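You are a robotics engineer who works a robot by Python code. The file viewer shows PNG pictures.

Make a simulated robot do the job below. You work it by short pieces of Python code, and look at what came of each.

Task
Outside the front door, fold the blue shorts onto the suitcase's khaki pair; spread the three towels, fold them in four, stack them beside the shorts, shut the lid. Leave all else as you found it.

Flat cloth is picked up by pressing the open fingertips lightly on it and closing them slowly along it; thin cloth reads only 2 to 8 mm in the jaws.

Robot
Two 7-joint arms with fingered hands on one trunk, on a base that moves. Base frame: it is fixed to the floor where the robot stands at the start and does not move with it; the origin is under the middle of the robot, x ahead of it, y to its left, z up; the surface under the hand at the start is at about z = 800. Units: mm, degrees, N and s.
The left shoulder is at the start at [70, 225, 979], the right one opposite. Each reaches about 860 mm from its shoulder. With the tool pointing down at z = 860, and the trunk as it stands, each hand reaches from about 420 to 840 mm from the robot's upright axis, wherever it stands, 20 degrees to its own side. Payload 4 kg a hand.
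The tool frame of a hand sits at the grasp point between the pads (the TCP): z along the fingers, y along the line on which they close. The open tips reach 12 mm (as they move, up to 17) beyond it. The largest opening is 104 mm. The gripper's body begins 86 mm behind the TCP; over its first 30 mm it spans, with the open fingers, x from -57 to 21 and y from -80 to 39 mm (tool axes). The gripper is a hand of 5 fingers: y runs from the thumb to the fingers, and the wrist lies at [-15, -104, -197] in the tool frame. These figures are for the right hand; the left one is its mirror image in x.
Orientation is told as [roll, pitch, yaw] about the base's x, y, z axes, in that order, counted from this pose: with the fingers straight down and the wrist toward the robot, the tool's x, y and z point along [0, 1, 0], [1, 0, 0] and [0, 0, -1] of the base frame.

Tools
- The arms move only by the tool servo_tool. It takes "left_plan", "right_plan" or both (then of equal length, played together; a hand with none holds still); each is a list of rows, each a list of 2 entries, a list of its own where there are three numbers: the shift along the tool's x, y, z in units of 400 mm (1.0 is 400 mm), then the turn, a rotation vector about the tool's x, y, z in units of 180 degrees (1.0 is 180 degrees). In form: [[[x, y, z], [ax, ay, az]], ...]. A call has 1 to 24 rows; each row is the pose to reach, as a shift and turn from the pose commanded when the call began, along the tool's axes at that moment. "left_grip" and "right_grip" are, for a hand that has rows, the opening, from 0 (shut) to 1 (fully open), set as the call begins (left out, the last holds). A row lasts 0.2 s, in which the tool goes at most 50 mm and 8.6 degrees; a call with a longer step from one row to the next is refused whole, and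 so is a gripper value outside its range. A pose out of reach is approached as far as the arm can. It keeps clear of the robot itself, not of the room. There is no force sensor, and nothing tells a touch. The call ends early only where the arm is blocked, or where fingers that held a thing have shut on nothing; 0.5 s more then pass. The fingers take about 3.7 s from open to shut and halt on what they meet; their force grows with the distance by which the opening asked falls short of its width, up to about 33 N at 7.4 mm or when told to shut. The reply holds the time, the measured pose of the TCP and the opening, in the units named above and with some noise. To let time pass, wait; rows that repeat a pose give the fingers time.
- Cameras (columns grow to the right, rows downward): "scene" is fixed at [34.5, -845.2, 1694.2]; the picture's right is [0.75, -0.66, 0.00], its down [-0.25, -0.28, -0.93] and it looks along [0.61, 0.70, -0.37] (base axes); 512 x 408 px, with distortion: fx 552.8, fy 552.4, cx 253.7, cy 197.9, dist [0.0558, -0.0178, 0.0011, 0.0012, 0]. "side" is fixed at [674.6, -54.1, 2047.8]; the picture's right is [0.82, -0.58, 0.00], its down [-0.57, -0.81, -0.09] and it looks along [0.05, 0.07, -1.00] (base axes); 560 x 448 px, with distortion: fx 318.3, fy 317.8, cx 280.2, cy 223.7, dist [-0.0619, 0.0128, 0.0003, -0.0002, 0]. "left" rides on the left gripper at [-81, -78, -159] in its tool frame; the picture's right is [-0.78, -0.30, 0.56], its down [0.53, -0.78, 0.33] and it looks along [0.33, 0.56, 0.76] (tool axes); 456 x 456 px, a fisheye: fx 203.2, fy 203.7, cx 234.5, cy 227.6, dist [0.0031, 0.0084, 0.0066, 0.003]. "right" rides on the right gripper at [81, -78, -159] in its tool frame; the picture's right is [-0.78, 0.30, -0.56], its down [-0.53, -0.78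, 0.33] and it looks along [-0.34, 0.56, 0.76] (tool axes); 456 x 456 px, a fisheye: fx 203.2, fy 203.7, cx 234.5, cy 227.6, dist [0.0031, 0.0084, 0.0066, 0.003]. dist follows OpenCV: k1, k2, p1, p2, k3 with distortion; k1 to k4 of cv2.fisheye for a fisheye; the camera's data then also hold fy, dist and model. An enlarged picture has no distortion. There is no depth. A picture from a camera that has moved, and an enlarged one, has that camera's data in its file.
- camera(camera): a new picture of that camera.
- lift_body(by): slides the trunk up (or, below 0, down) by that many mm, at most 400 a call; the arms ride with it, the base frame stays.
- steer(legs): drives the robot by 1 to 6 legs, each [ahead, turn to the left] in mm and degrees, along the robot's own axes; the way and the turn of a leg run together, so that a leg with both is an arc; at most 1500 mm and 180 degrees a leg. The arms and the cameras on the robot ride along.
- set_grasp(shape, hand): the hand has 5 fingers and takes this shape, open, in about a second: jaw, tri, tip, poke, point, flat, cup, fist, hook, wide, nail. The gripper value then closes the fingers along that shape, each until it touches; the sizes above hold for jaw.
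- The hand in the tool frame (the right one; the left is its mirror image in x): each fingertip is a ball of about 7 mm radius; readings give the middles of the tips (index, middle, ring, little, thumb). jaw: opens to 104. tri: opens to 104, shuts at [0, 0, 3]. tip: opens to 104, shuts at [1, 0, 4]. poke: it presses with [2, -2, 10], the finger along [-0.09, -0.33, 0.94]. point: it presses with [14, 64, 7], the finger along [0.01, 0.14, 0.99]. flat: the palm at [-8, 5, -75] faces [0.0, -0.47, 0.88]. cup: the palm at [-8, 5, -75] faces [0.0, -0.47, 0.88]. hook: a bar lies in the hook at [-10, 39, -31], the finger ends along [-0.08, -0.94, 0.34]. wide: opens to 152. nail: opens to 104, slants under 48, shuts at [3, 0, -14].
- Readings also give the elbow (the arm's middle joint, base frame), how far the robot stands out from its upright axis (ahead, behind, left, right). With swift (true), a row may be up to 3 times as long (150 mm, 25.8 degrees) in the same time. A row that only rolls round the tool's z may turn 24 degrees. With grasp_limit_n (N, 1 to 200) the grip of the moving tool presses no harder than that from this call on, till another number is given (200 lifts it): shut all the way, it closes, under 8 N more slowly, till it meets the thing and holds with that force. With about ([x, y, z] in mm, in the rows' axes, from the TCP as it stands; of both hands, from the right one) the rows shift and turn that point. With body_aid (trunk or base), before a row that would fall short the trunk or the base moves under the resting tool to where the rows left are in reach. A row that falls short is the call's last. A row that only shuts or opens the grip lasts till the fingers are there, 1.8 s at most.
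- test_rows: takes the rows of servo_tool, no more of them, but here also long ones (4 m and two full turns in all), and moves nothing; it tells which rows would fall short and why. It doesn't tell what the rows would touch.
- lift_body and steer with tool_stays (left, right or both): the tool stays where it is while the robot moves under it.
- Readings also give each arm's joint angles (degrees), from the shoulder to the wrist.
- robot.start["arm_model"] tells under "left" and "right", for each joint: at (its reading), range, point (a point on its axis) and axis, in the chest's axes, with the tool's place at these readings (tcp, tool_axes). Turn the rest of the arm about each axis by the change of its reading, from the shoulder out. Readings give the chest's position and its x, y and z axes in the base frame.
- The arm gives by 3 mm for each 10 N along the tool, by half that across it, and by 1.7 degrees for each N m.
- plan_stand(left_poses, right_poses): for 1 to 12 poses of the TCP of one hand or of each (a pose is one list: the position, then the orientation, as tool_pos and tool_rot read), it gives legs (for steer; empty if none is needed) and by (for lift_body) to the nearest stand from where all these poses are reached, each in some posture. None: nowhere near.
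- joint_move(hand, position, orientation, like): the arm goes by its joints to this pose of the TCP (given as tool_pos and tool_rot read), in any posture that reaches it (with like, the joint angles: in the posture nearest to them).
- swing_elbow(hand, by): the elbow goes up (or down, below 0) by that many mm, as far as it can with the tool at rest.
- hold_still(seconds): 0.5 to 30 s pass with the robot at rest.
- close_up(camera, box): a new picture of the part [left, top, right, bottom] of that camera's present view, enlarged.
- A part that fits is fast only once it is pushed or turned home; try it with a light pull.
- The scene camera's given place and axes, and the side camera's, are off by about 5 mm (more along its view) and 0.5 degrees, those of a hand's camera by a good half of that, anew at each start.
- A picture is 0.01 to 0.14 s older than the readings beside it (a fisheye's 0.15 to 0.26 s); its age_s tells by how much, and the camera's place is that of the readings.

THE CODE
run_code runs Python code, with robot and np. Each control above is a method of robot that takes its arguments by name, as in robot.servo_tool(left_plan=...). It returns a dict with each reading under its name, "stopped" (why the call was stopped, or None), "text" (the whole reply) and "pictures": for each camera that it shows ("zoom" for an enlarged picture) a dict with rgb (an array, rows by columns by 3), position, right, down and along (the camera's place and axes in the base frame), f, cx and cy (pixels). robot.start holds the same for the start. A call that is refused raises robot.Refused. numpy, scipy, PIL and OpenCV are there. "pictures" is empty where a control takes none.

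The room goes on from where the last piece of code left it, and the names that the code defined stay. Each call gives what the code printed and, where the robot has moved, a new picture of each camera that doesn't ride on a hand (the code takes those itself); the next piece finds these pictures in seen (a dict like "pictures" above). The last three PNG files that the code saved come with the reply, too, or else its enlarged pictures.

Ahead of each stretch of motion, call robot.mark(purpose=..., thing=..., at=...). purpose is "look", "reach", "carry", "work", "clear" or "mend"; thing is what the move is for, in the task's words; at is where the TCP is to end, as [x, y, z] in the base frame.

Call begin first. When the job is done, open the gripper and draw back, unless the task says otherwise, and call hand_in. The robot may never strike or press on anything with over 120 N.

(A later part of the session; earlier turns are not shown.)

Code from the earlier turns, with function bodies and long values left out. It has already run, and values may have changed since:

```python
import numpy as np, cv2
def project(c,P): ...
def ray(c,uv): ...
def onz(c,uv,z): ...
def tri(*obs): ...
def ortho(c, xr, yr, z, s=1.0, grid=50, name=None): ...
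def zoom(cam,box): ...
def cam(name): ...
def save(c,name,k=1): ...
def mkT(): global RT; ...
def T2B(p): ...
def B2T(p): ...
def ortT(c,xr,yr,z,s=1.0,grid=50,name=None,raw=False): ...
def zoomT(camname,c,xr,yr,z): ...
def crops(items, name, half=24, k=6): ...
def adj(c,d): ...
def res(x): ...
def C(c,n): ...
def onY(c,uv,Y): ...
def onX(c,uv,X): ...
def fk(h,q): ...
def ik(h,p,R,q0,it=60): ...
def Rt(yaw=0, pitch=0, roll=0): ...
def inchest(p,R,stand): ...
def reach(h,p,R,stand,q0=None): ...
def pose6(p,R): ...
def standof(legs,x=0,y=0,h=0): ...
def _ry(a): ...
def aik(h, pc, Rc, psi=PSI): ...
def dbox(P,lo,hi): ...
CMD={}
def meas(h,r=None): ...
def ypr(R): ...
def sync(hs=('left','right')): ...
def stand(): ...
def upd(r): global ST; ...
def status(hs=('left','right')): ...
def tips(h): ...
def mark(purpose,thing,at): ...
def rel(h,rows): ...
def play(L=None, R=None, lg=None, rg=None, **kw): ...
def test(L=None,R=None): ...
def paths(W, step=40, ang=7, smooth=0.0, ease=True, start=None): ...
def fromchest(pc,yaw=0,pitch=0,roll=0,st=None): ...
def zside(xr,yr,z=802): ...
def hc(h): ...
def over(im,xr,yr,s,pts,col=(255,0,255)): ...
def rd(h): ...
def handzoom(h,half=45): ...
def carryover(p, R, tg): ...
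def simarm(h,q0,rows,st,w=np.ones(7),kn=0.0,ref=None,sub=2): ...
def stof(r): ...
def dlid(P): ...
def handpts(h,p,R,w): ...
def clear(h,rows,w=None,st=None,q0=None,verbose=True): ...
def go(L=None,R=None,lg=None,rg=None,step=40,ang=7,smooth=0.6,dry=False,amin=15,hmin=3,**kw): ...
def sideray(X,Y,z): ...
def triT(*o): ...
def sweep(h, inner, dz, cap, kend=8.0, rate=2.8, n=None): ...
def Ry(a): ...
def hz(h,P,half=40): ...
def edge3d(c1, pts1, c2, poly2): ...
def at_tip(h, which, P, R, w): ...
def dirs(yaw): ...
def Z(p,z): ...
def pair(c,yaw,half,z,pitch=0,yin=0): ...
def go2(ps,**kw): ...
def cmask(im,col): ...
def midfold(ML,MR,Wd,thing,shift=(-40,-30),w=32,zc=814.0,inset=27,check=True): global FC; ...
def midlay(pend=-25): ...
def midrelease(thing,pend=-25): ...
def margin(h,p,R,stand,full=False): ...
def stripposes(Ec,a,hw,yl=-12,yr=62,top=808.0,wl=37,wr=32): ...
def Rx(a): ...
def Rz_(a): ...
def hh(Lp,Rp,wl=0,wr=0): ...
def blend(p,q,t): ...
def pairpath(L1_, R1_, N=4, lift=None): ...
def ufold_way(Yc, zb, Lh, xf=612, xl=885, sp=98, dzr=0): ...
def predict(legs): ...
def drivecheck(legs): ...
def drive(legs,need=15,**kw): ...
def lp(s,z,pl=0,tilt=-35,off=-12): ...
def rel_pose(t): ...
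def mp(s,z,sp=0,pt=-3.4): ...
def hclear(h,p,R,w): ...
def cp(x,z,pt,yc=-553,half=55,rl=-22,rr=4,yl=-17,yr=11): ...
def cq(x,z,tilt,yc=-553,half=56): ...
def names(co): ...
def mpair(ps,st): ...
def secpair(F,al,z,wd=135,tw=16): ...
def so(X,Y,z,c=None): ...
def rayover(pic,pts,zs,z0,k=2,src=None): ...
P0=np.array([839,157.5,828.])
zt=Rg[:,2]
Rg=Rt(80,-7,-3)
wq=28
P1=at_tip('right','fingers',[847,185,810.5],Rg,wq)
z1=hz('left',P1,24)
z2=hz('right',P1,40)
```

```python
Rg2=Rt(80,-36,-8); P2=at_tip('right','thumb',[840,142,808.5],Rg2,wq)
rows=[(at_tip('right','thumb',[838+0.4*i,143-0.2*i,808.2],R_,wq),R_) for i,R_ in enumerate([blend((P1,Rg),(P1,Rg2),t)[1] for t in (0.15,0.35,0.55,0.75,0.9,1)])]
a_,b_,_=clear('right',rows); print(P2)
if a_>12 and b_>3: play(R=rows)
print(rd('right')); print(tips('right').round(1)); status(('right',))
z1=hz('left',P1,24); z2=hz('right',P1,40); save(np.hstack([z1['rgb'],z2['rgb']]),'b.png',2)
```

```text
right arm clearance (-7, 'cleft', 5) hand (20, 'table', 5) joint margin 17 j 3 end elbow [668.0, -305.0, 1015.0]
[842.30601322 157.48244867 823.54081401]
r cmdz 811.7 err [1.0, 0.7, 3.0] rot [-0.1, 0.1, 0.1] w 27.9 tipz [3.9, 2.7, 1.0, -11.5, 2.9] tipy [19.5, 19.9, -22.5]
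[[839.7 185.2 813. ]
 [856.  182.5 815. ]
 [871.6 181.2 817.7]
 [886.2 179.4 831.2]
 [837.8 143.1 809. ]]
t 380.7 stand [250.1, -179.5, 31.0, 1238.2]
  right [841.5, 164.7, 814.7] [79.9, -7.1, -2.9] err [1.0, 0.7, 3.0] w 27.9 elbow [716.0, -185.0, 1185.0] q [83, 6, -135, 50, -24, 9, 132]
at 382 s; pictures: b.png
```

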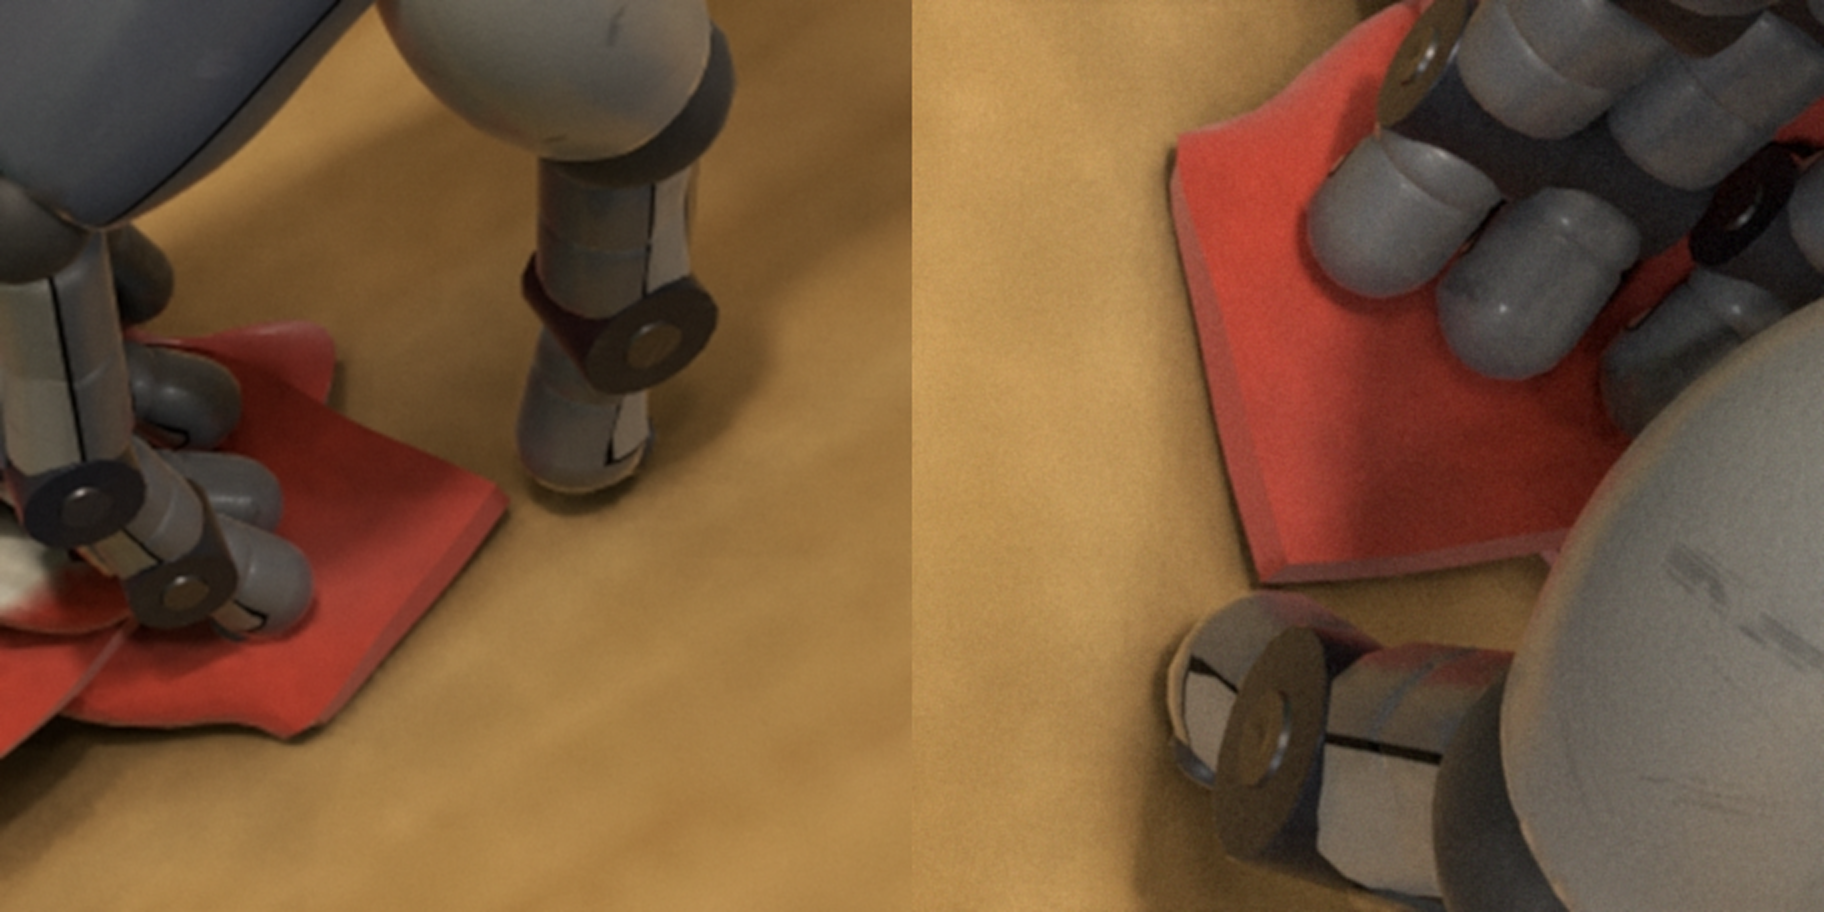

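```python
Rg2=Rt(78,-23,-10)
rows=[(at_tip('right','thumb',[838+0.4*i,143,808.0],R_,wq),R_) for i,R_ in enumerate([blend((P1,Rg),(P1,Rg2),t)[1] for t in (0.2,0.45,0.7,0.9,1)])]
a_,b_,_=clear('right',rows)
if a_>12 and b_>3: play(R=rows)
print(rd('right')); print(tips('right').round(1)); status(('right',))
z1=hz('left',P1,24); z2=hz('right',P1,40); save(np.hstack([z1['rgb'],z2['rgb']]),'b.png',2)
```

```text
right arm clearance (68, 'cleft', 4) hand (26, 'table', 4) joint margin 13 j 3 end elbow [730.0, -242.0, 1151.0]
r cmdz 819.1 err [0.1, 0.4, 1.2] rot [0.1, 0.1, -0.0] w 27.3 tipz [4.1, 2.5, 0.0, -11.5, 3.2] tipy [21.3, 21.2, -20.9]
[[841.6 184.1 823.8]
 [858.8 178.5 828.1]
 [873.  174.9 833.4]
 [884.8 168.2 846.8]
 [840.3 143.8 809.3]]
t 383.8 stand [250.2, -179.4, 31.0, 1238.4]
  right [843.0, 161.7, 820.3] [78.0, -22.9, -9.9] err [0.1, 0.4, 1.2] w 27.3 elbow [732.0, -235.0, 1160.0] q [78, 15, -127, 64, -38, -15, 132]
at 384 s; pictures: scene, side, b.png
```

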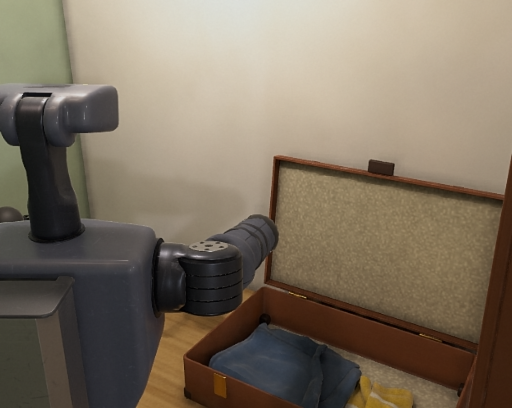

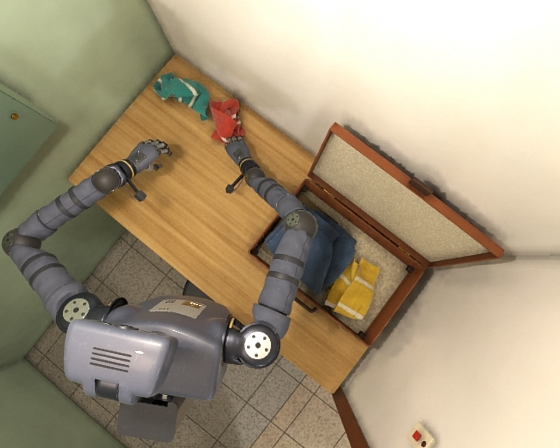

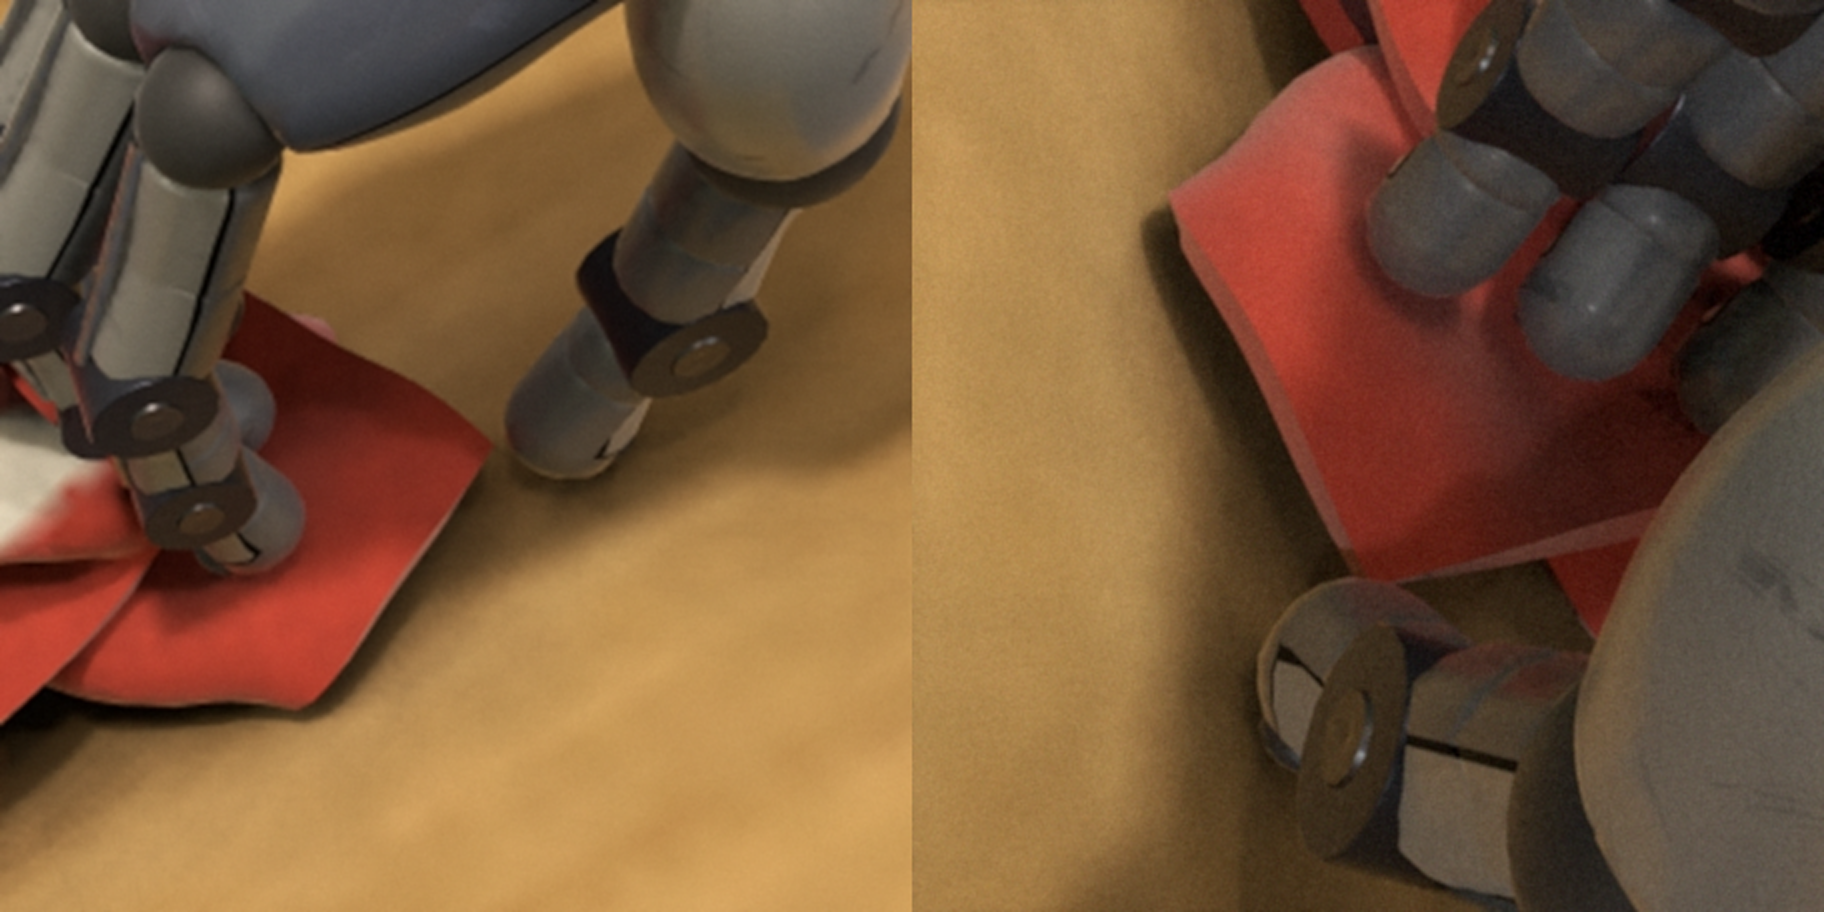

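```python
print('corner',triT((z1,(245,221)),(z2,(231,292))))
print('bend',triT((z1,(156,354)),(z2,(129,100))))
print('thumb seen',triT((z1,(278,212)),(z2,(211,325))))
for nm,uvl in (('edge1 a',(1650-912,520)),):
    r_=[]
    o=B2T(z2['position']); d=B2T(ray(z2,(uvl[0]/2,uvl[1]/2))[1] if isinstance(ray(z2,(uvl[0]/2,uvl[1]/2)),tuple) else ray(z2,(uvl[0]/2,uvl[1]/2)))
    for z in range(805,845,5):
        P=o+d*(z-o[2])/d[2]; print(z,P.round(),(project(z1,T2B(P))*2).round())
```

```text
corner (array([846.5, 153.5, 805.1]), array([1.5, 1.5]))
bend (array([827.3, 191.1, 800.3]), array([1., 1.]))
thumb seen (array([842. , 146. , 804.8]), array([2.2, 2.2]))
805 [891. 175. 805.] [218. 370.]
810 [884. 170. 810.] [257. 357.]
815 [876. 165. 815.] [297. 342.]
820 [868. 160. 820.] [339. 327.]
825 [860. 155. 825.] [382. 311.]
830 [853. 150. 830.] [429. 295.]
835 [845. 145. 835.] [477. 277.]
840 [837. 140. 840.] [528. 259.]
at 384 s; pictures: none, as the robot has not moved
```

```python
Rd=Rt(66,3,-2)
Pf=np.array([851,182,810.0]); d=np.array([-0.62,-0.78,0])
mark('work','red towel',at_tip('right','fingers',Pf+110*d,Rd,wq))
go(R=[(at_tip('right','fingers',Pf+[0,0,7],Rt(70,-6,-5),wq),Rt(70,-6,-5)),(at_tip('right','fingers',Pf,Rd,wq),Rd)],step=7,ang=5,smooth=0.2); print(rd('right')); print(tips('right').round(1))
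go(R=[(at_tip('right','fingers',Pf+110*d,Rt(56,3,-2),wq),Rt(56,3,-2))],step=14); print(rd('right')); status(('right',))
c=Pf+60*d
z1=hz('left',c+[30,40,0],60); z2=hz('right',c,90); save(np.hstack([z1['rgb'],z2['rgb']]),'b.png',2)
s1=zside((700,1025),(50,400),820); ortT(s1,(700,1025),(50,400),810,s=2.6,name='a.png',grid=25)
```

```text
right arm clearance (81, 'cleft', 0) hand (28, 'table', 0) joint margin 0 j 3 end elbow [676.0, -120.0, 1244.0]
r cmdz 815.0 err [0.3, 1.5, 2.3] rot [-0.2, -0.2, -0.2] w 26.4 tipz [3.8, 4.0, 1.0, -11.5, 2.3] tipy [19.5, 20.6, -21.9]
[[843.2 185.  812.3]
 [859.2 179.2 812.7]
 [873.6 174.3 816.3]
 [888.4 171.1 829.2]
 [830.9 145.3 816.1]]
right arm clearance (85, 'cleft', 8) hand (36, 'table', 0) joint margin 32 j 2 end elbow [723.0, -303.0, 1097.0]
r cmdz 815.0 err [1.3, 1.2, 1.0] rot [-0.4, -0.2, -0.1] w 26.0 tipz [3.3, 4.0, 0.8, -11.5, 3.3] tipy [21.1, 20.6, -21.8]
t 389.8 stand [250.6, -178.9, 31.0, 1239.2]
  right [770.0, 81.2, 816.0] [56.1, 2.6, -2.2] err [1.3, 1.2, 1.0] w 26.0 elbow [723.0, -303.0, 1095.0] q [62, 26, -89, 85, 38, -53, 48]
at 390 s; pictures: scene, side, b.png, a.png
```

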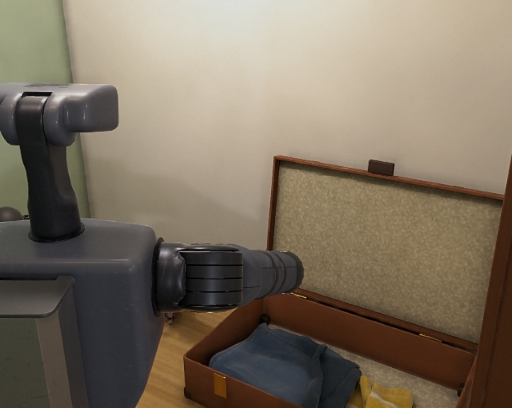

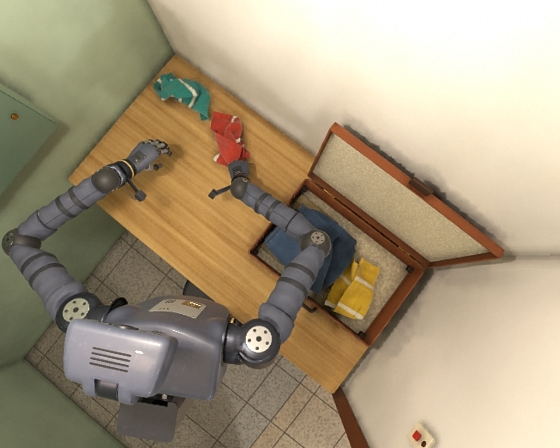

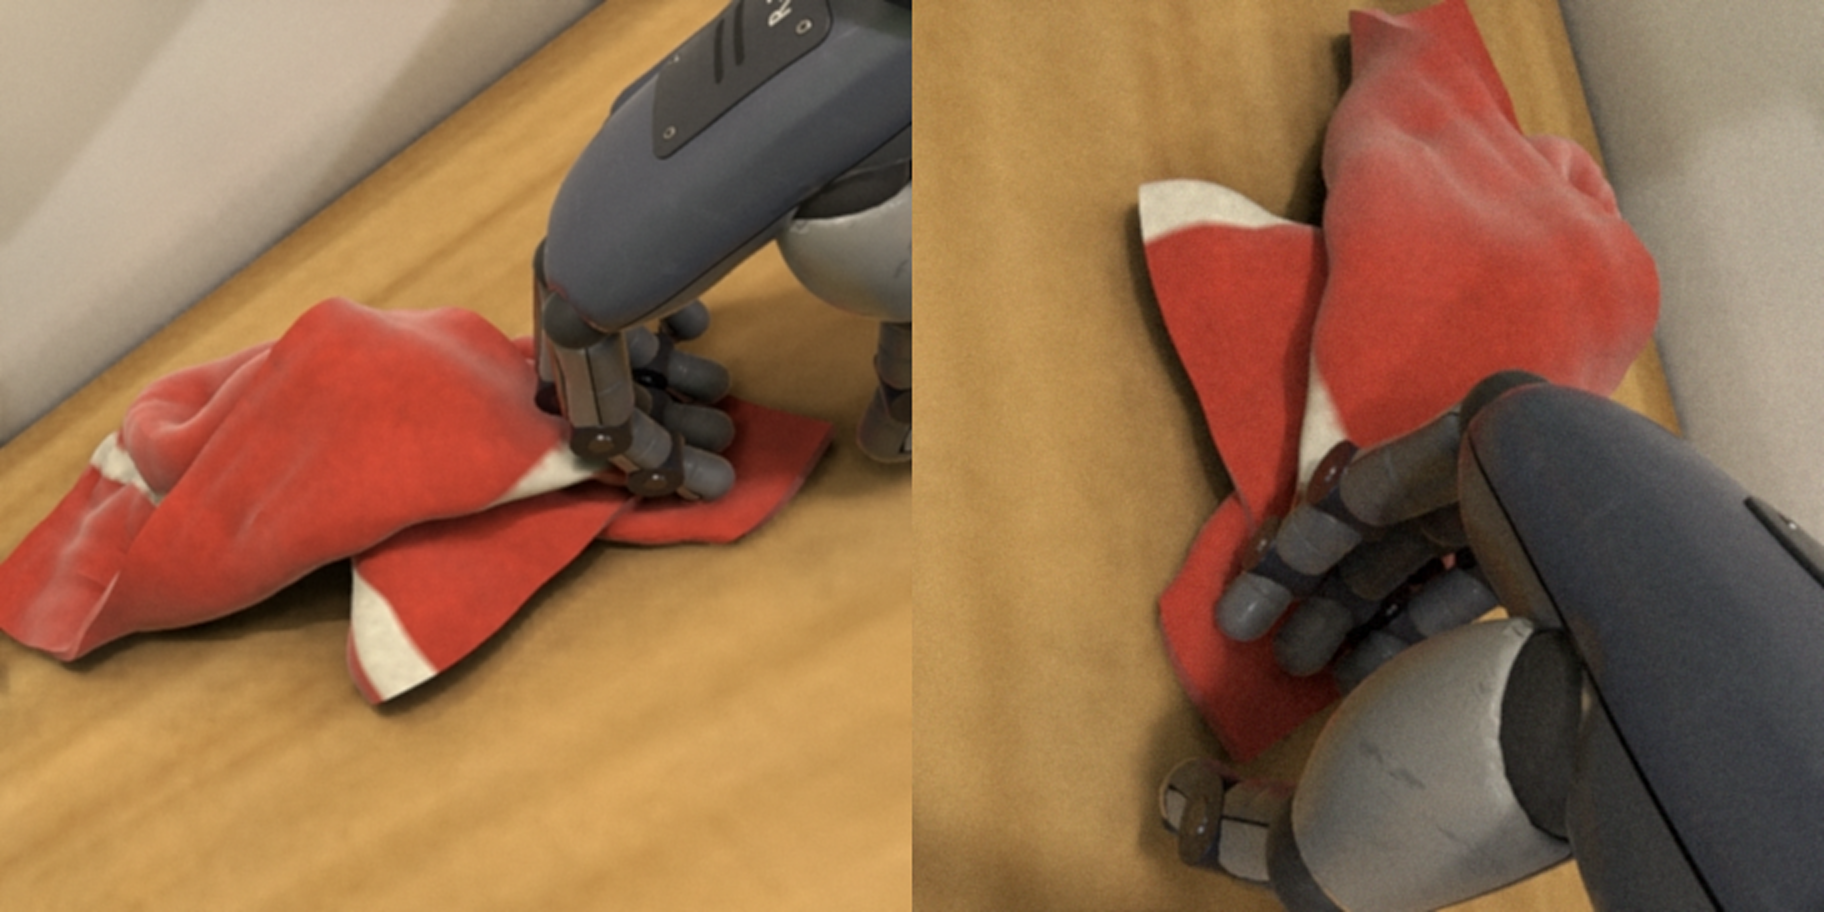

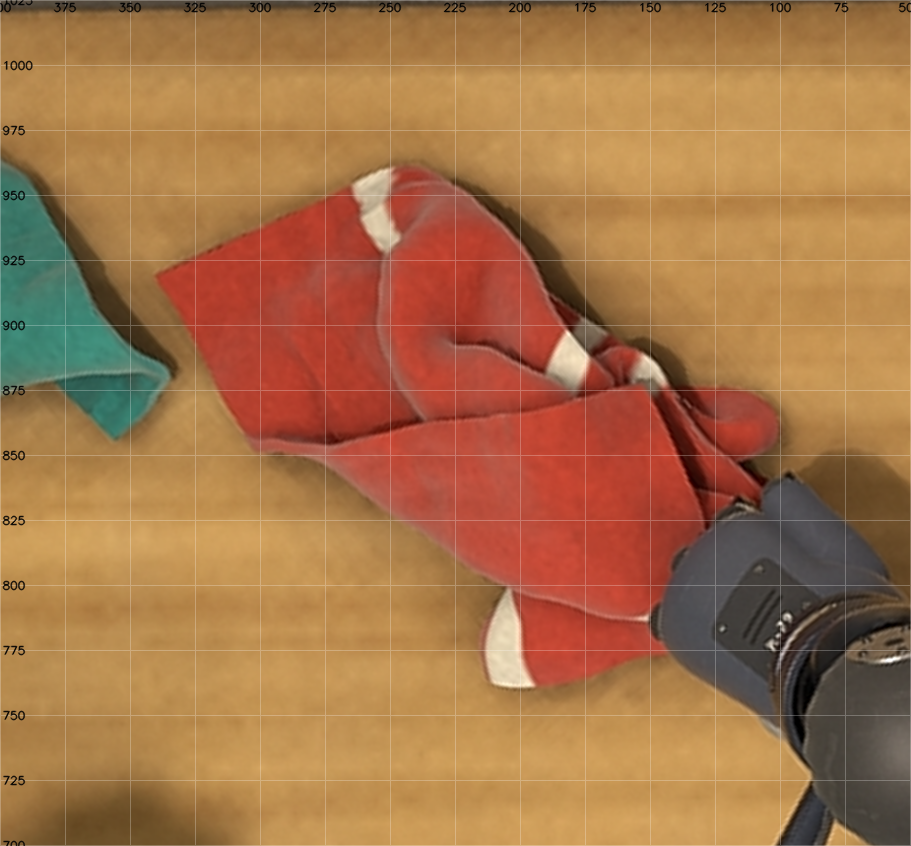

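```python
p,R_=CMD['right']
mark('work','red towel',p+[-125,-25,0])
go(R=[(p+[-125,-25,-0.7],Rt(52,3,-2))],step=16); print(rd('right')); status()
s1=zside((600,960),(20,400),820); ortT(s1,(600,960),(20,400),806,s=2.4,name='a.png',grid=25)
z1=hz('left',(760,220,810),70); save(z1,'b.png',2)
```

```text
right arm clearance (70, 'cleft', 8) hand (36, 'table', 8) joint margin 38 j 4 end elbow [704.0, -311.0, 1061.0]
r cmdz 814.3 err [1.8, 1.0, 0.9] rot [-0.5, -0.2, 0.1] w 27.3 tipz [4.0, 3.0, 0.8, -11.5, 3.3] tipy [20.2, 20.6, -21.8]
t 392.3 stand [250.6, -179.2, 31.0, 1237.8]
  left [637.6, 273.0, 999.9] [0.3, -15.3, -0.0] err [0.0, 0.1, -0.7] w 34.7 elbow [185.0, 369.0, 1154.0] q [59, 61, -66, 114, 53, -44, 28]
  right [645.6, 56.0, 815.2] [51.9, 2.5, -2.2] err [1.8, 1.0, 0.9] w 27.3 elbow [704.0, -311.0, 1059.0] q [54, 25, -91, 106, 22, -72, 68]
at 392 s; pictures: scene, side, a.png, b.png
```

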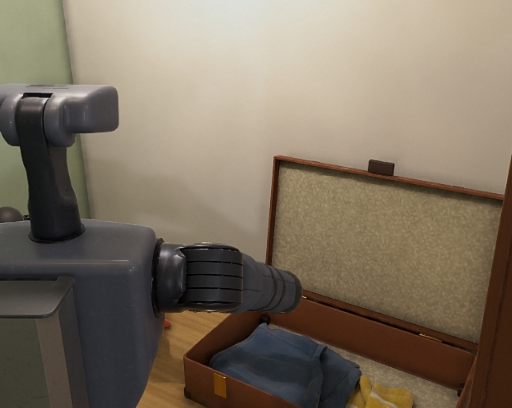

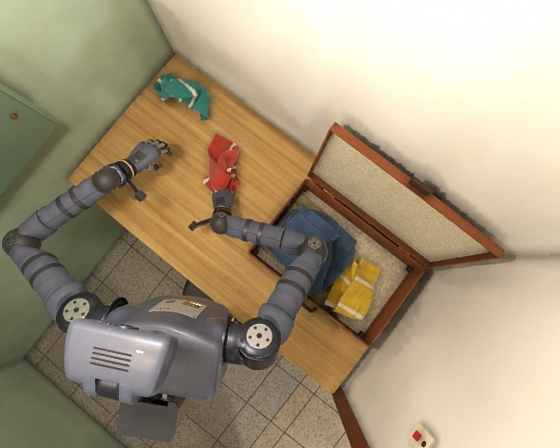

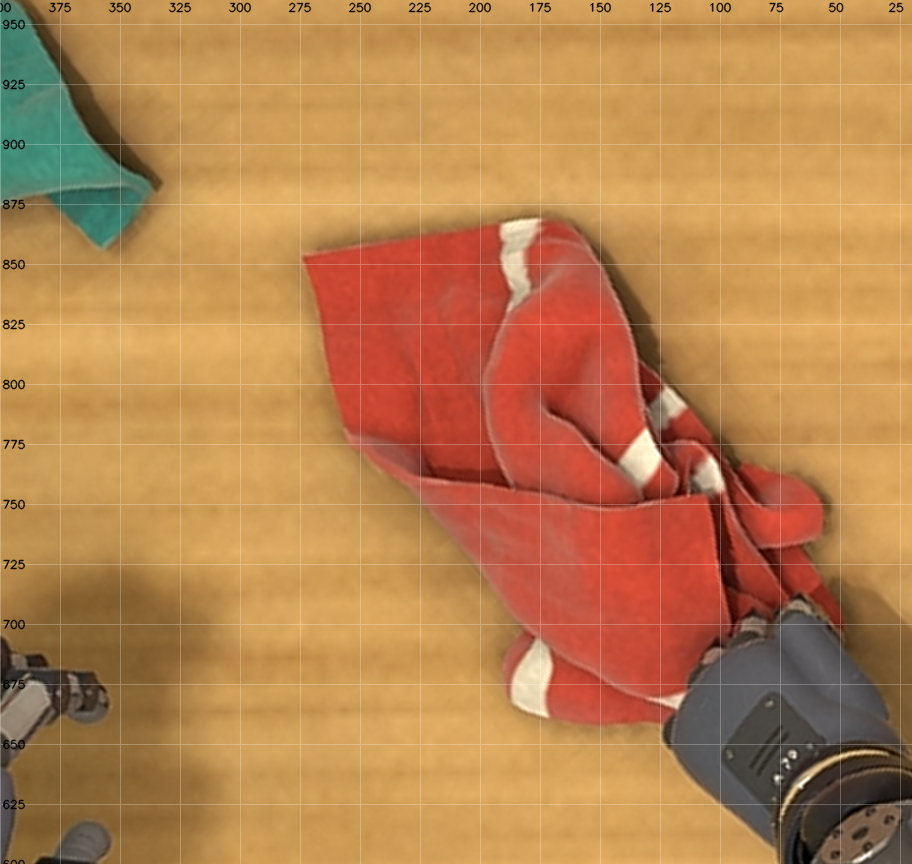

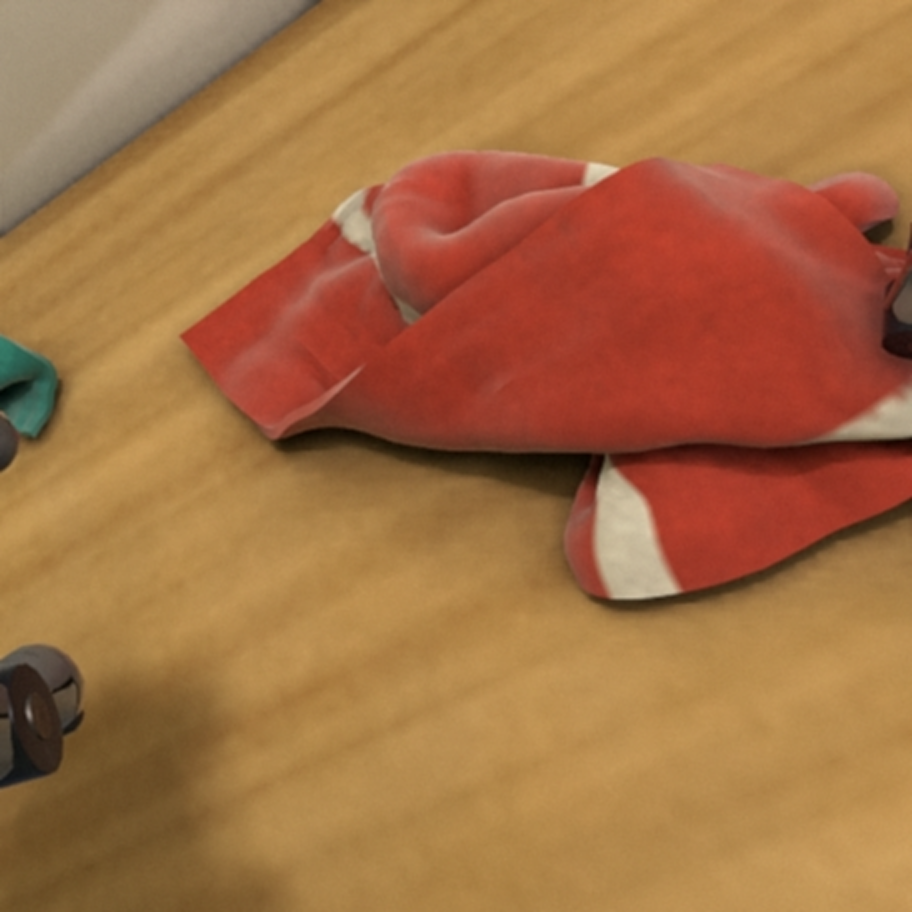

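```python
PD=np.array([821,242,0.]); RD=Rt(10,-1,0)
mark('reach','red towel',Z(PD,814))
go(L=[(Z(PD+[-25,5,0],900),Rt(8,-5,0)),(Z(PD,845),RD),(Z(PD,813.8),RD)],lg=34,step=[34,22,9]); print(rd('left'))
z1=hz('left',Z(PD,805),60); z2=hz('right',Z(PD,808),40); save(np.hstack([z1['rgb'],z2['rgb']]),'b.png',2)
```

```text
left arm clearance (111, 'box', 0) hand (36, 'table', 12) joint margin 33 j 4 end elbow [410.0, 246.0, 1083.0]
l cmdz 813.8 err [-0.2, -1.2, 1.2] rot [0.1, 0.2, 0.1] w 35.0 tipz [3.5, 4.1, 1.0, -12.7, 3.4] tipy [23.6, 23.1, -25.5]
at 395 s; pictures: scene, side, b.png
```

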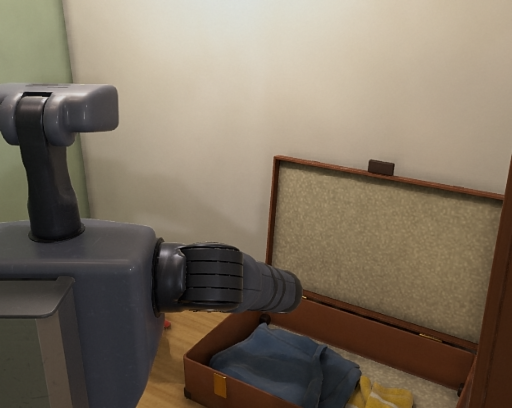

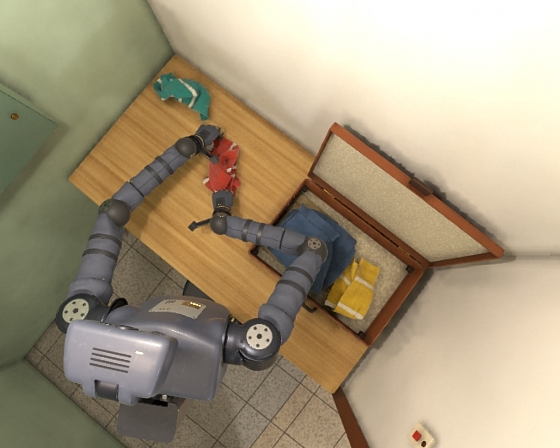

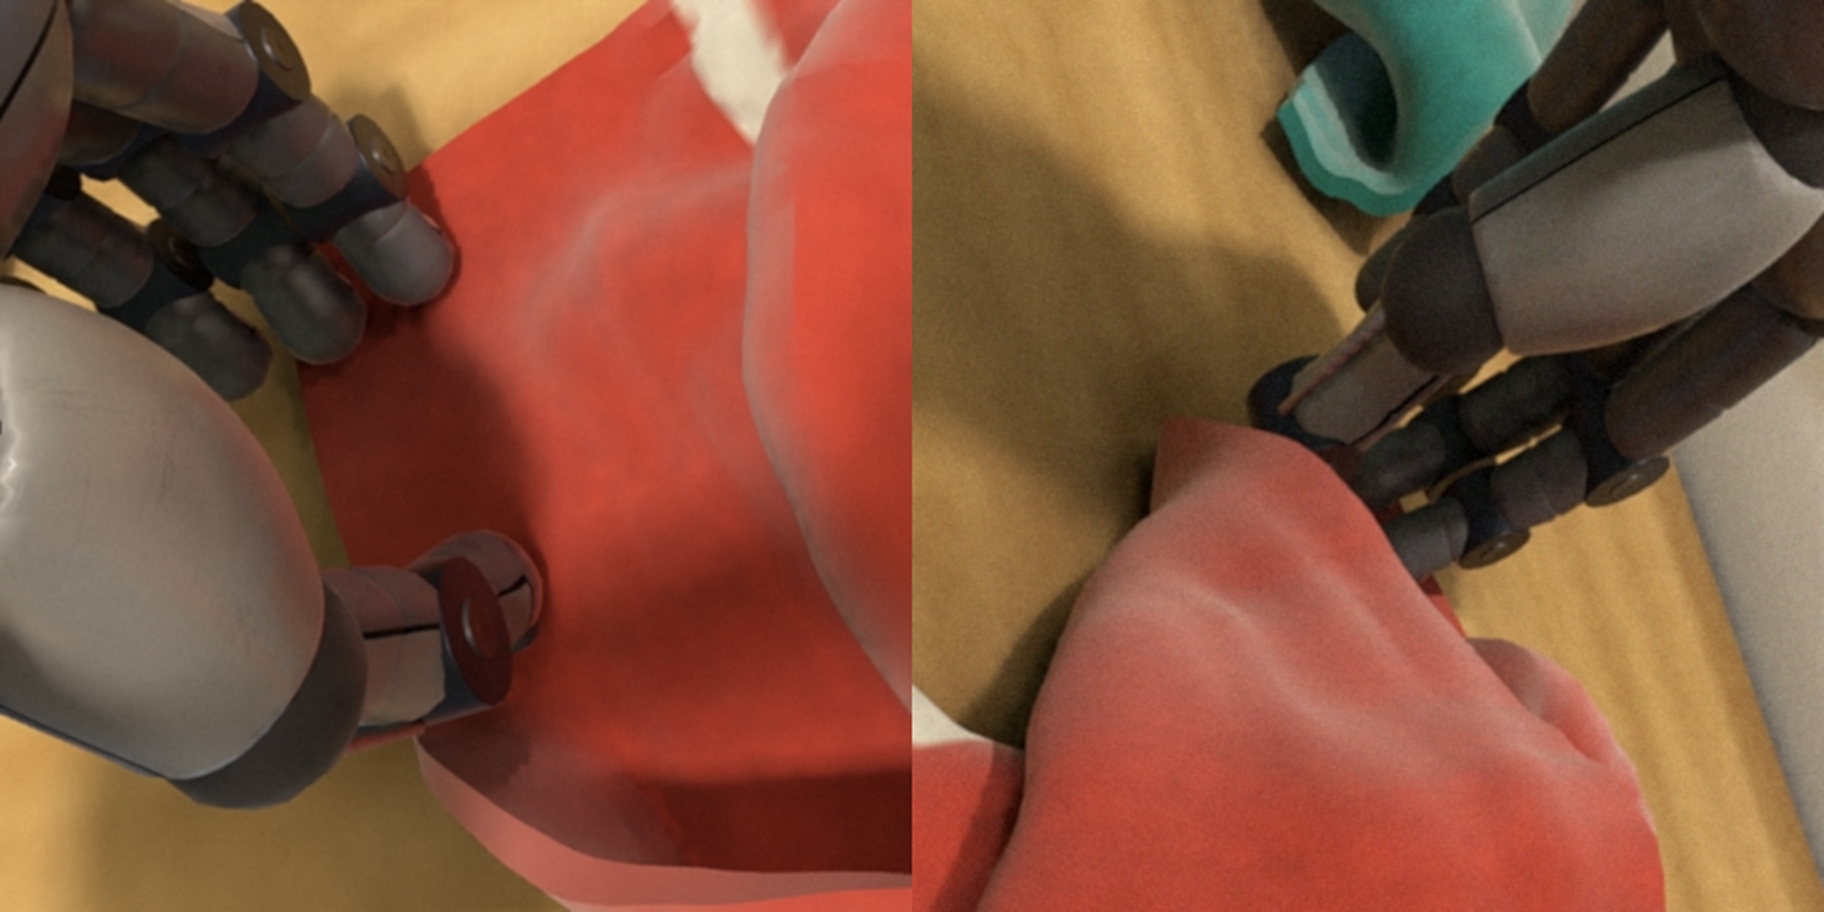

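```python
mark('work','red towel',(700,430,880))
play(L=[CMD['left']]*2,lg=0); print(rd('left'))
go(L=[(Z(PD,828),RD),(Z(PD+[-14,22,0],860),RD)],step=[7,14]); print(rd('left'))
P=CMD['left'][0]
z1=hz('left',P,60); z2=hz('right',P,40); save(np.hstack([z1['rgb'],z2['rgb']]),'b.png',2)
```

```text
l cmdz 813.8 err [-0.7, -1.5, 1.7] rot [-0.0, 0.1, 0.1] w 0.0 tipz [5.1, 4.7, 0.2, -12.4, 3.8] tipy [3.7, 4.5, -10.3]
left arm clearance (158, 'table', 0) hand (40, 'table', 0) joint margin 36 j 2 end elbow [391.0, 274.0, 1099.0]
l cmdz 860.0 err [-0.8, -1.2, -1.5] rot [0.2, 0.2, 0.1] w 0.0 tipz [4.8, 5.4, 0.2, -12.4, 4.4] tipy [4.6, 4.1, -10.8]
at 399 s; pictures: scene, side, b.png
```

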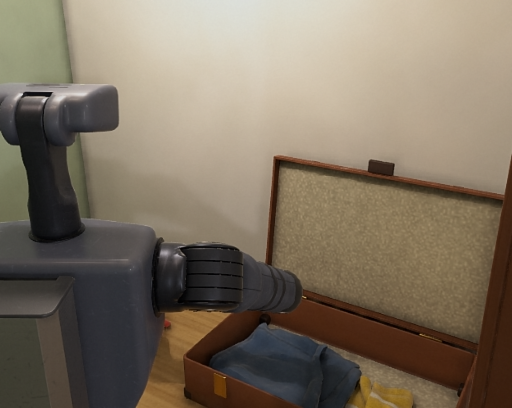

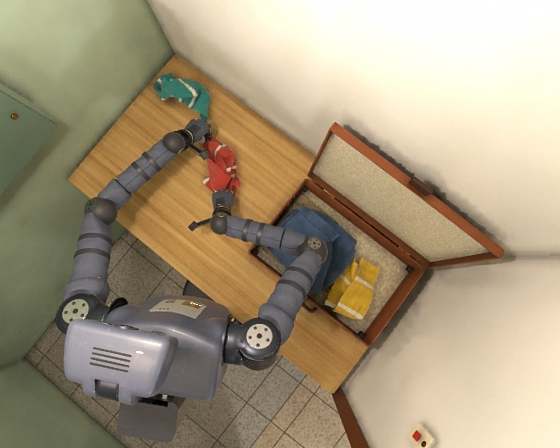

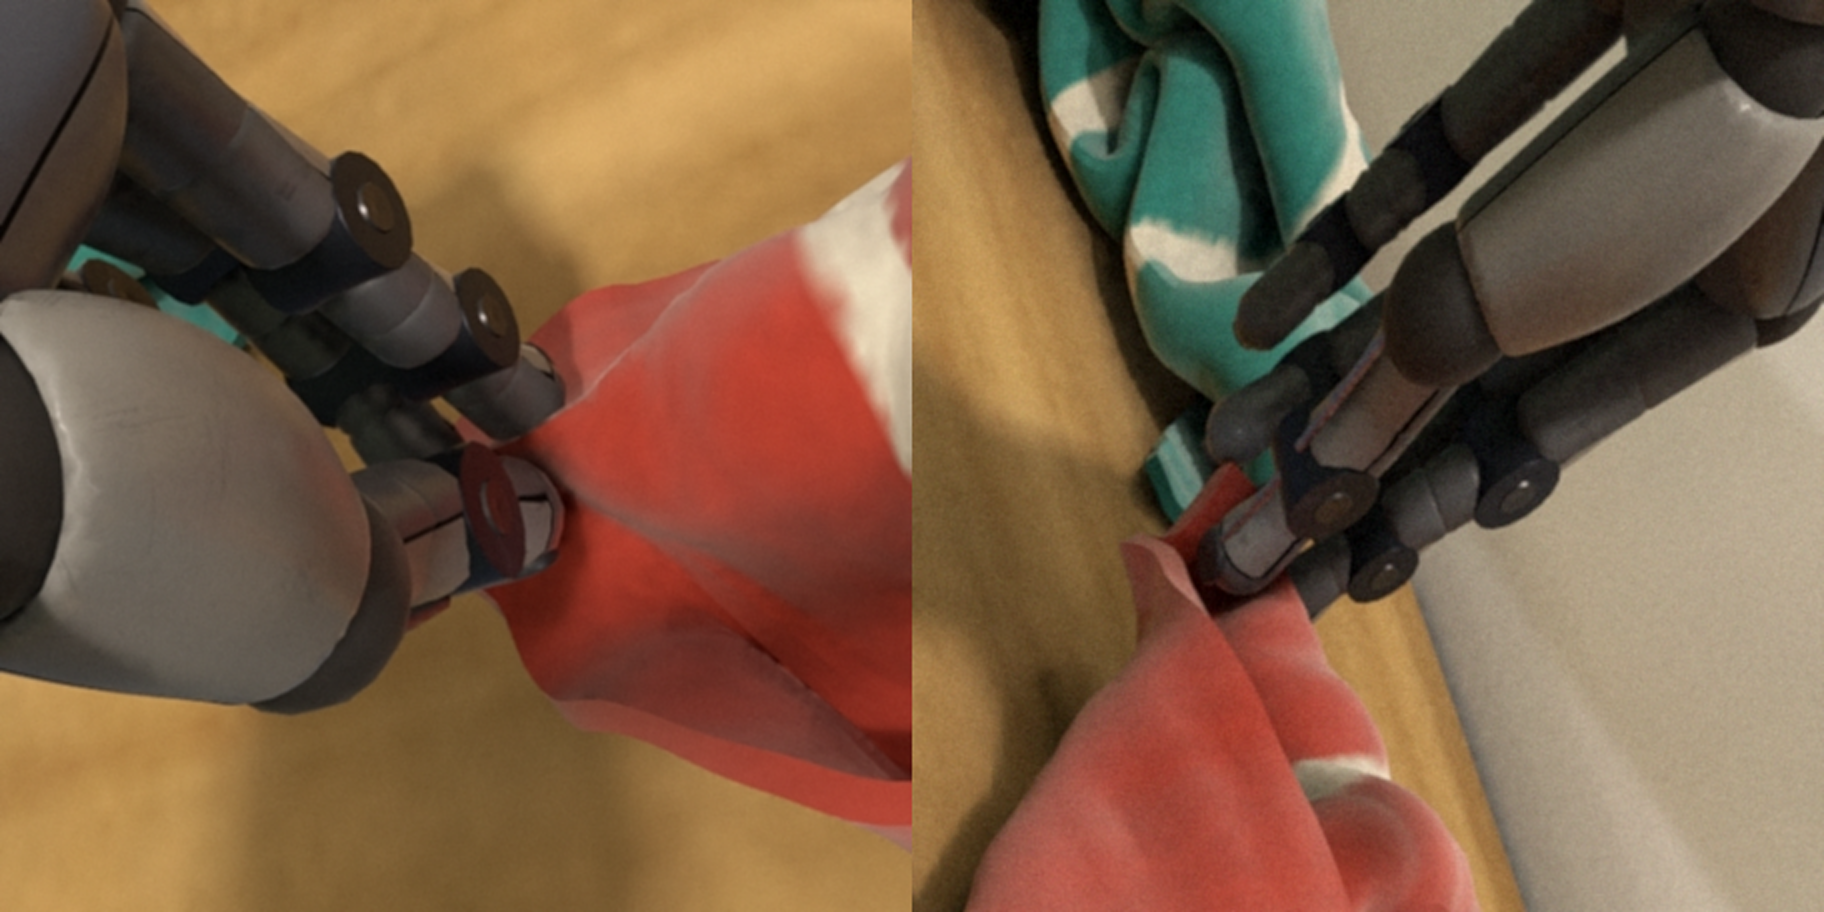

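```python
go(L=[(np.array([750,335,885.]),Rt(22,0,0)),(np.array([680,385,880.]),Rt(35,2,0))],step=20); status()
s1=zside((520,920),(0,460),820); ortT(s1,(520,920),(0,460),815,s=2.1,name='a.png',grid=25)
z1=hz('left',(710,200,820),90); z2=hz('right',(710,200,820),100); save(np.hstack([z1['rgb'],z2['rgb']]),'b.png',2)
```

```text
left arm clearance (143, 'box', 10) hand (85, 'table', 0) joint margin 44 j 2 end elbow [282.0, 340.0, 1109.0]
t 402.2 stand [250.4, -179.6, 31.0, 1238.6]
  left [679.6, 384.8, 879.5] [34.8, 2.2, -0.0] err [-0.4, -0.2, -0.5] w 0.0 elbow [283.0, 342.0, 1112.0] q [59, 42, -69, 80, 44, -59, 46]
  right [644.6, 55.6, 815.4] [52.0, 2.6, -2.2] err [0.9, 0.5, 1.1] w 27.0 elbow [704.0, -311.0, 1059.0] q [54, 25, -91, 106, 22, -72, 69]
at 402 s; pictures: scene, side, a.png, b.png
```

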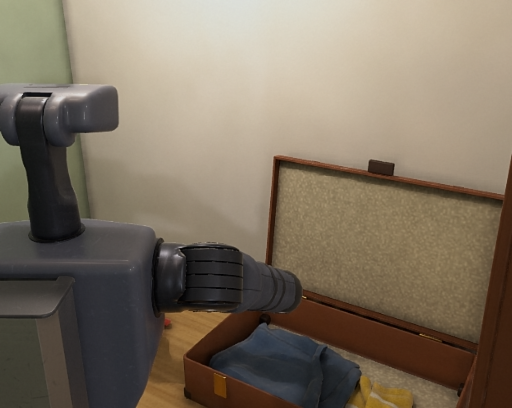

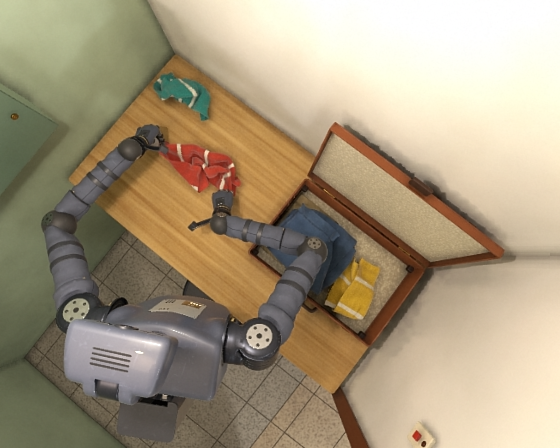

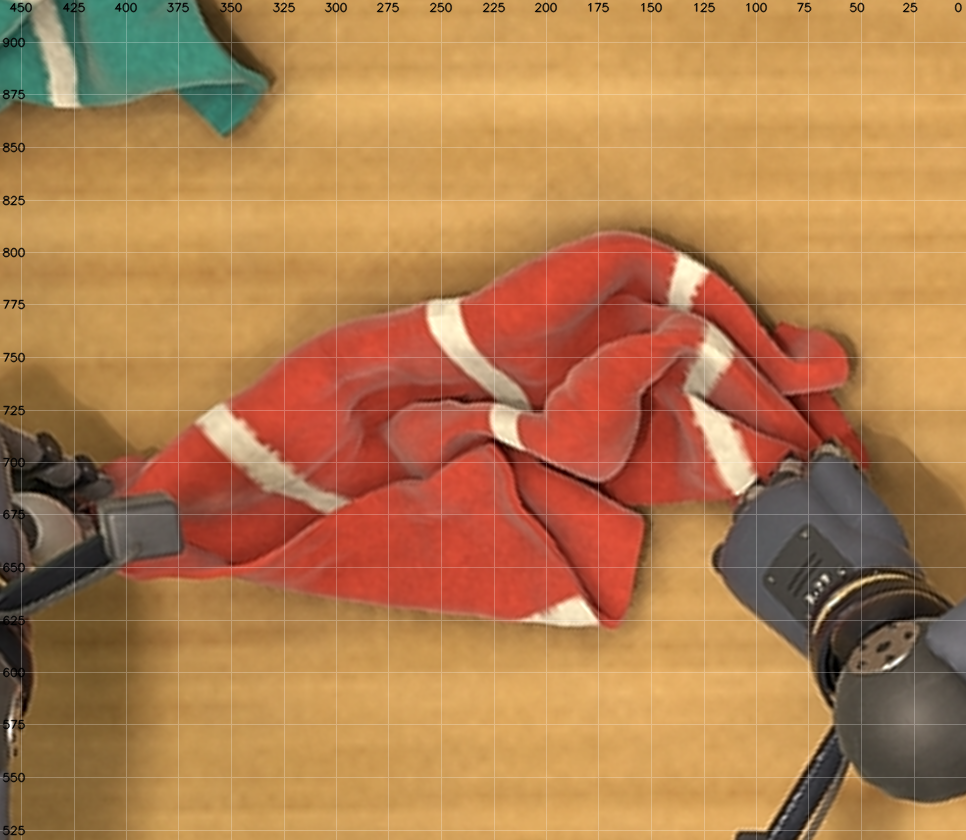

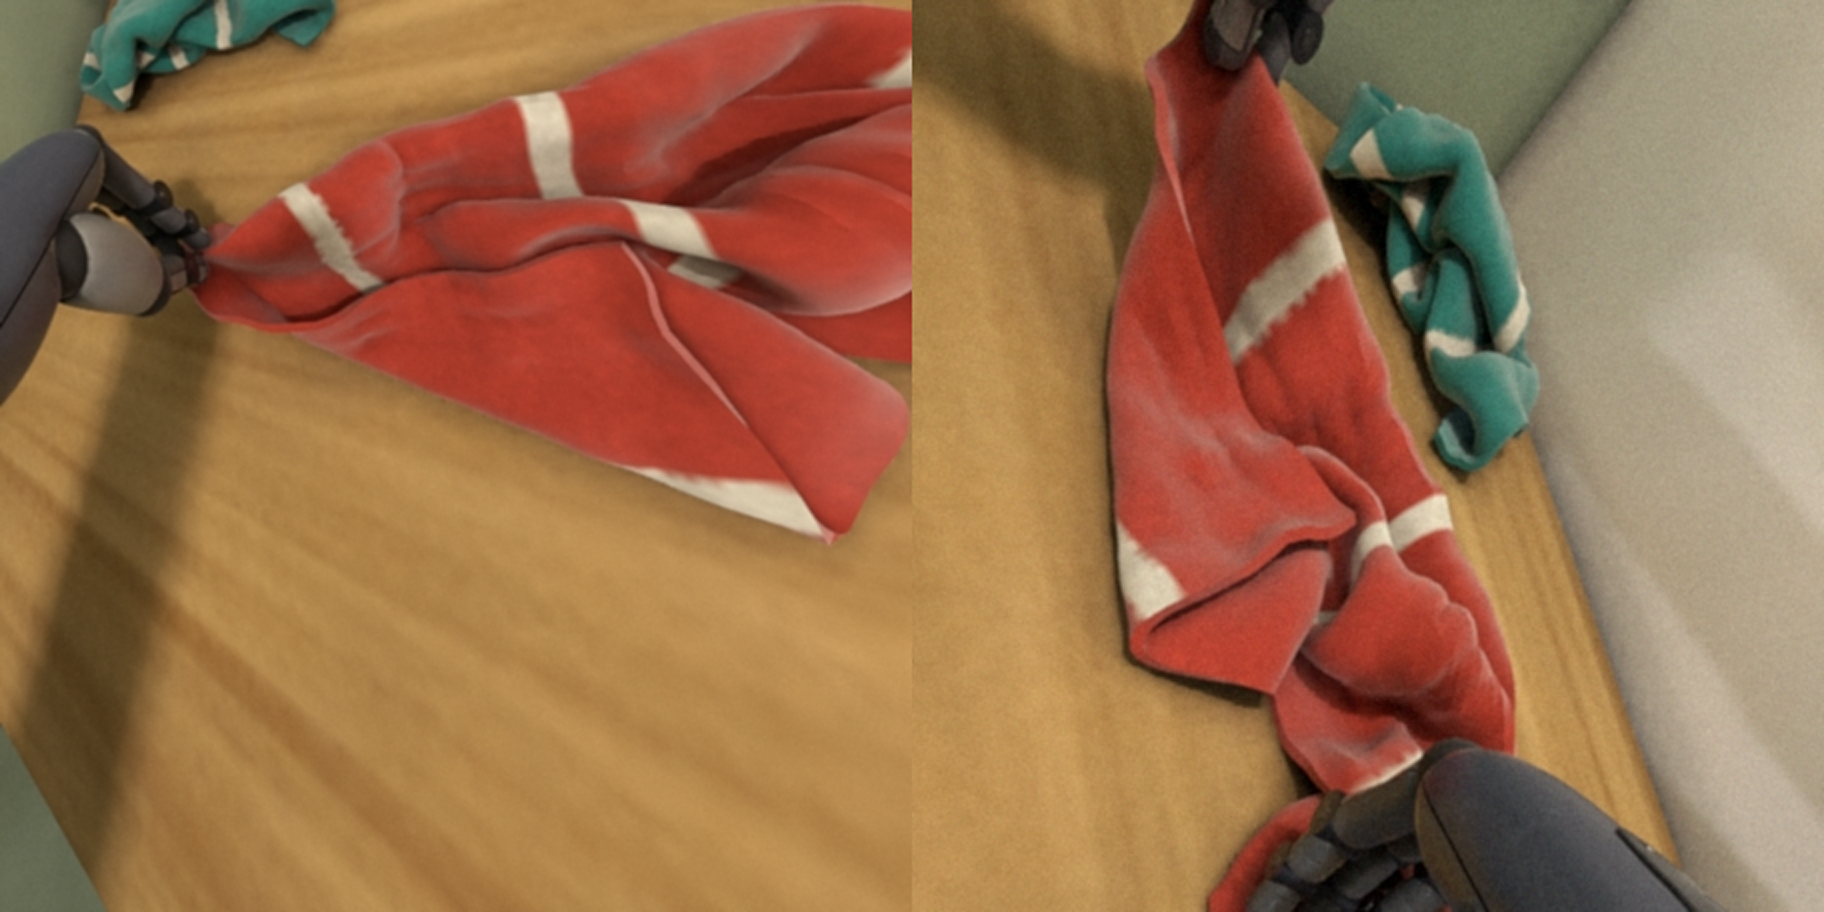

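```python
go(L=[(np.array([625,462,862.]),Rt(38,4,0))],step=18); status()
s1=zside((520,920),(0,500),820); ortT(s1,(520,920),(0,500),812,s=2.0,name='a.png',grid=25)
z1=hz('left',(720,170,820),60); z2=hz('right',(740,150,820),90); save(np.hstack([z1['rgb'],z2['rgb']]),'b.png',2)
```

```text
left arm clearance (92, 'box', 6) hand (84, 'table', 6) joint margin 56 j 6 end elbow [245.0, 353.0, 1119.0]
t 404.2 stand [250.3, -179.5, 31.0, 1238.6]
  left [624.2, 461.5, 861.4] [37.7, 4.3, 0.1] err [-0.8, -0.5, -0.6] w 0.0 elbow [246.0, 354.0, 1120.0] q [58, 48, -68, 73, 52, -54, 37]
  right [644.6, 55.7, 815.7] [52.0, 2.5, -2.2] err [0.9, 0.6, 1.4] w 26.4 elbow [704.0, -311.0, 1059.0] q [54, 25, -91, 106, 22, -72, 69]
at 405 s; pictures: scene, side, a.png, b.png
```

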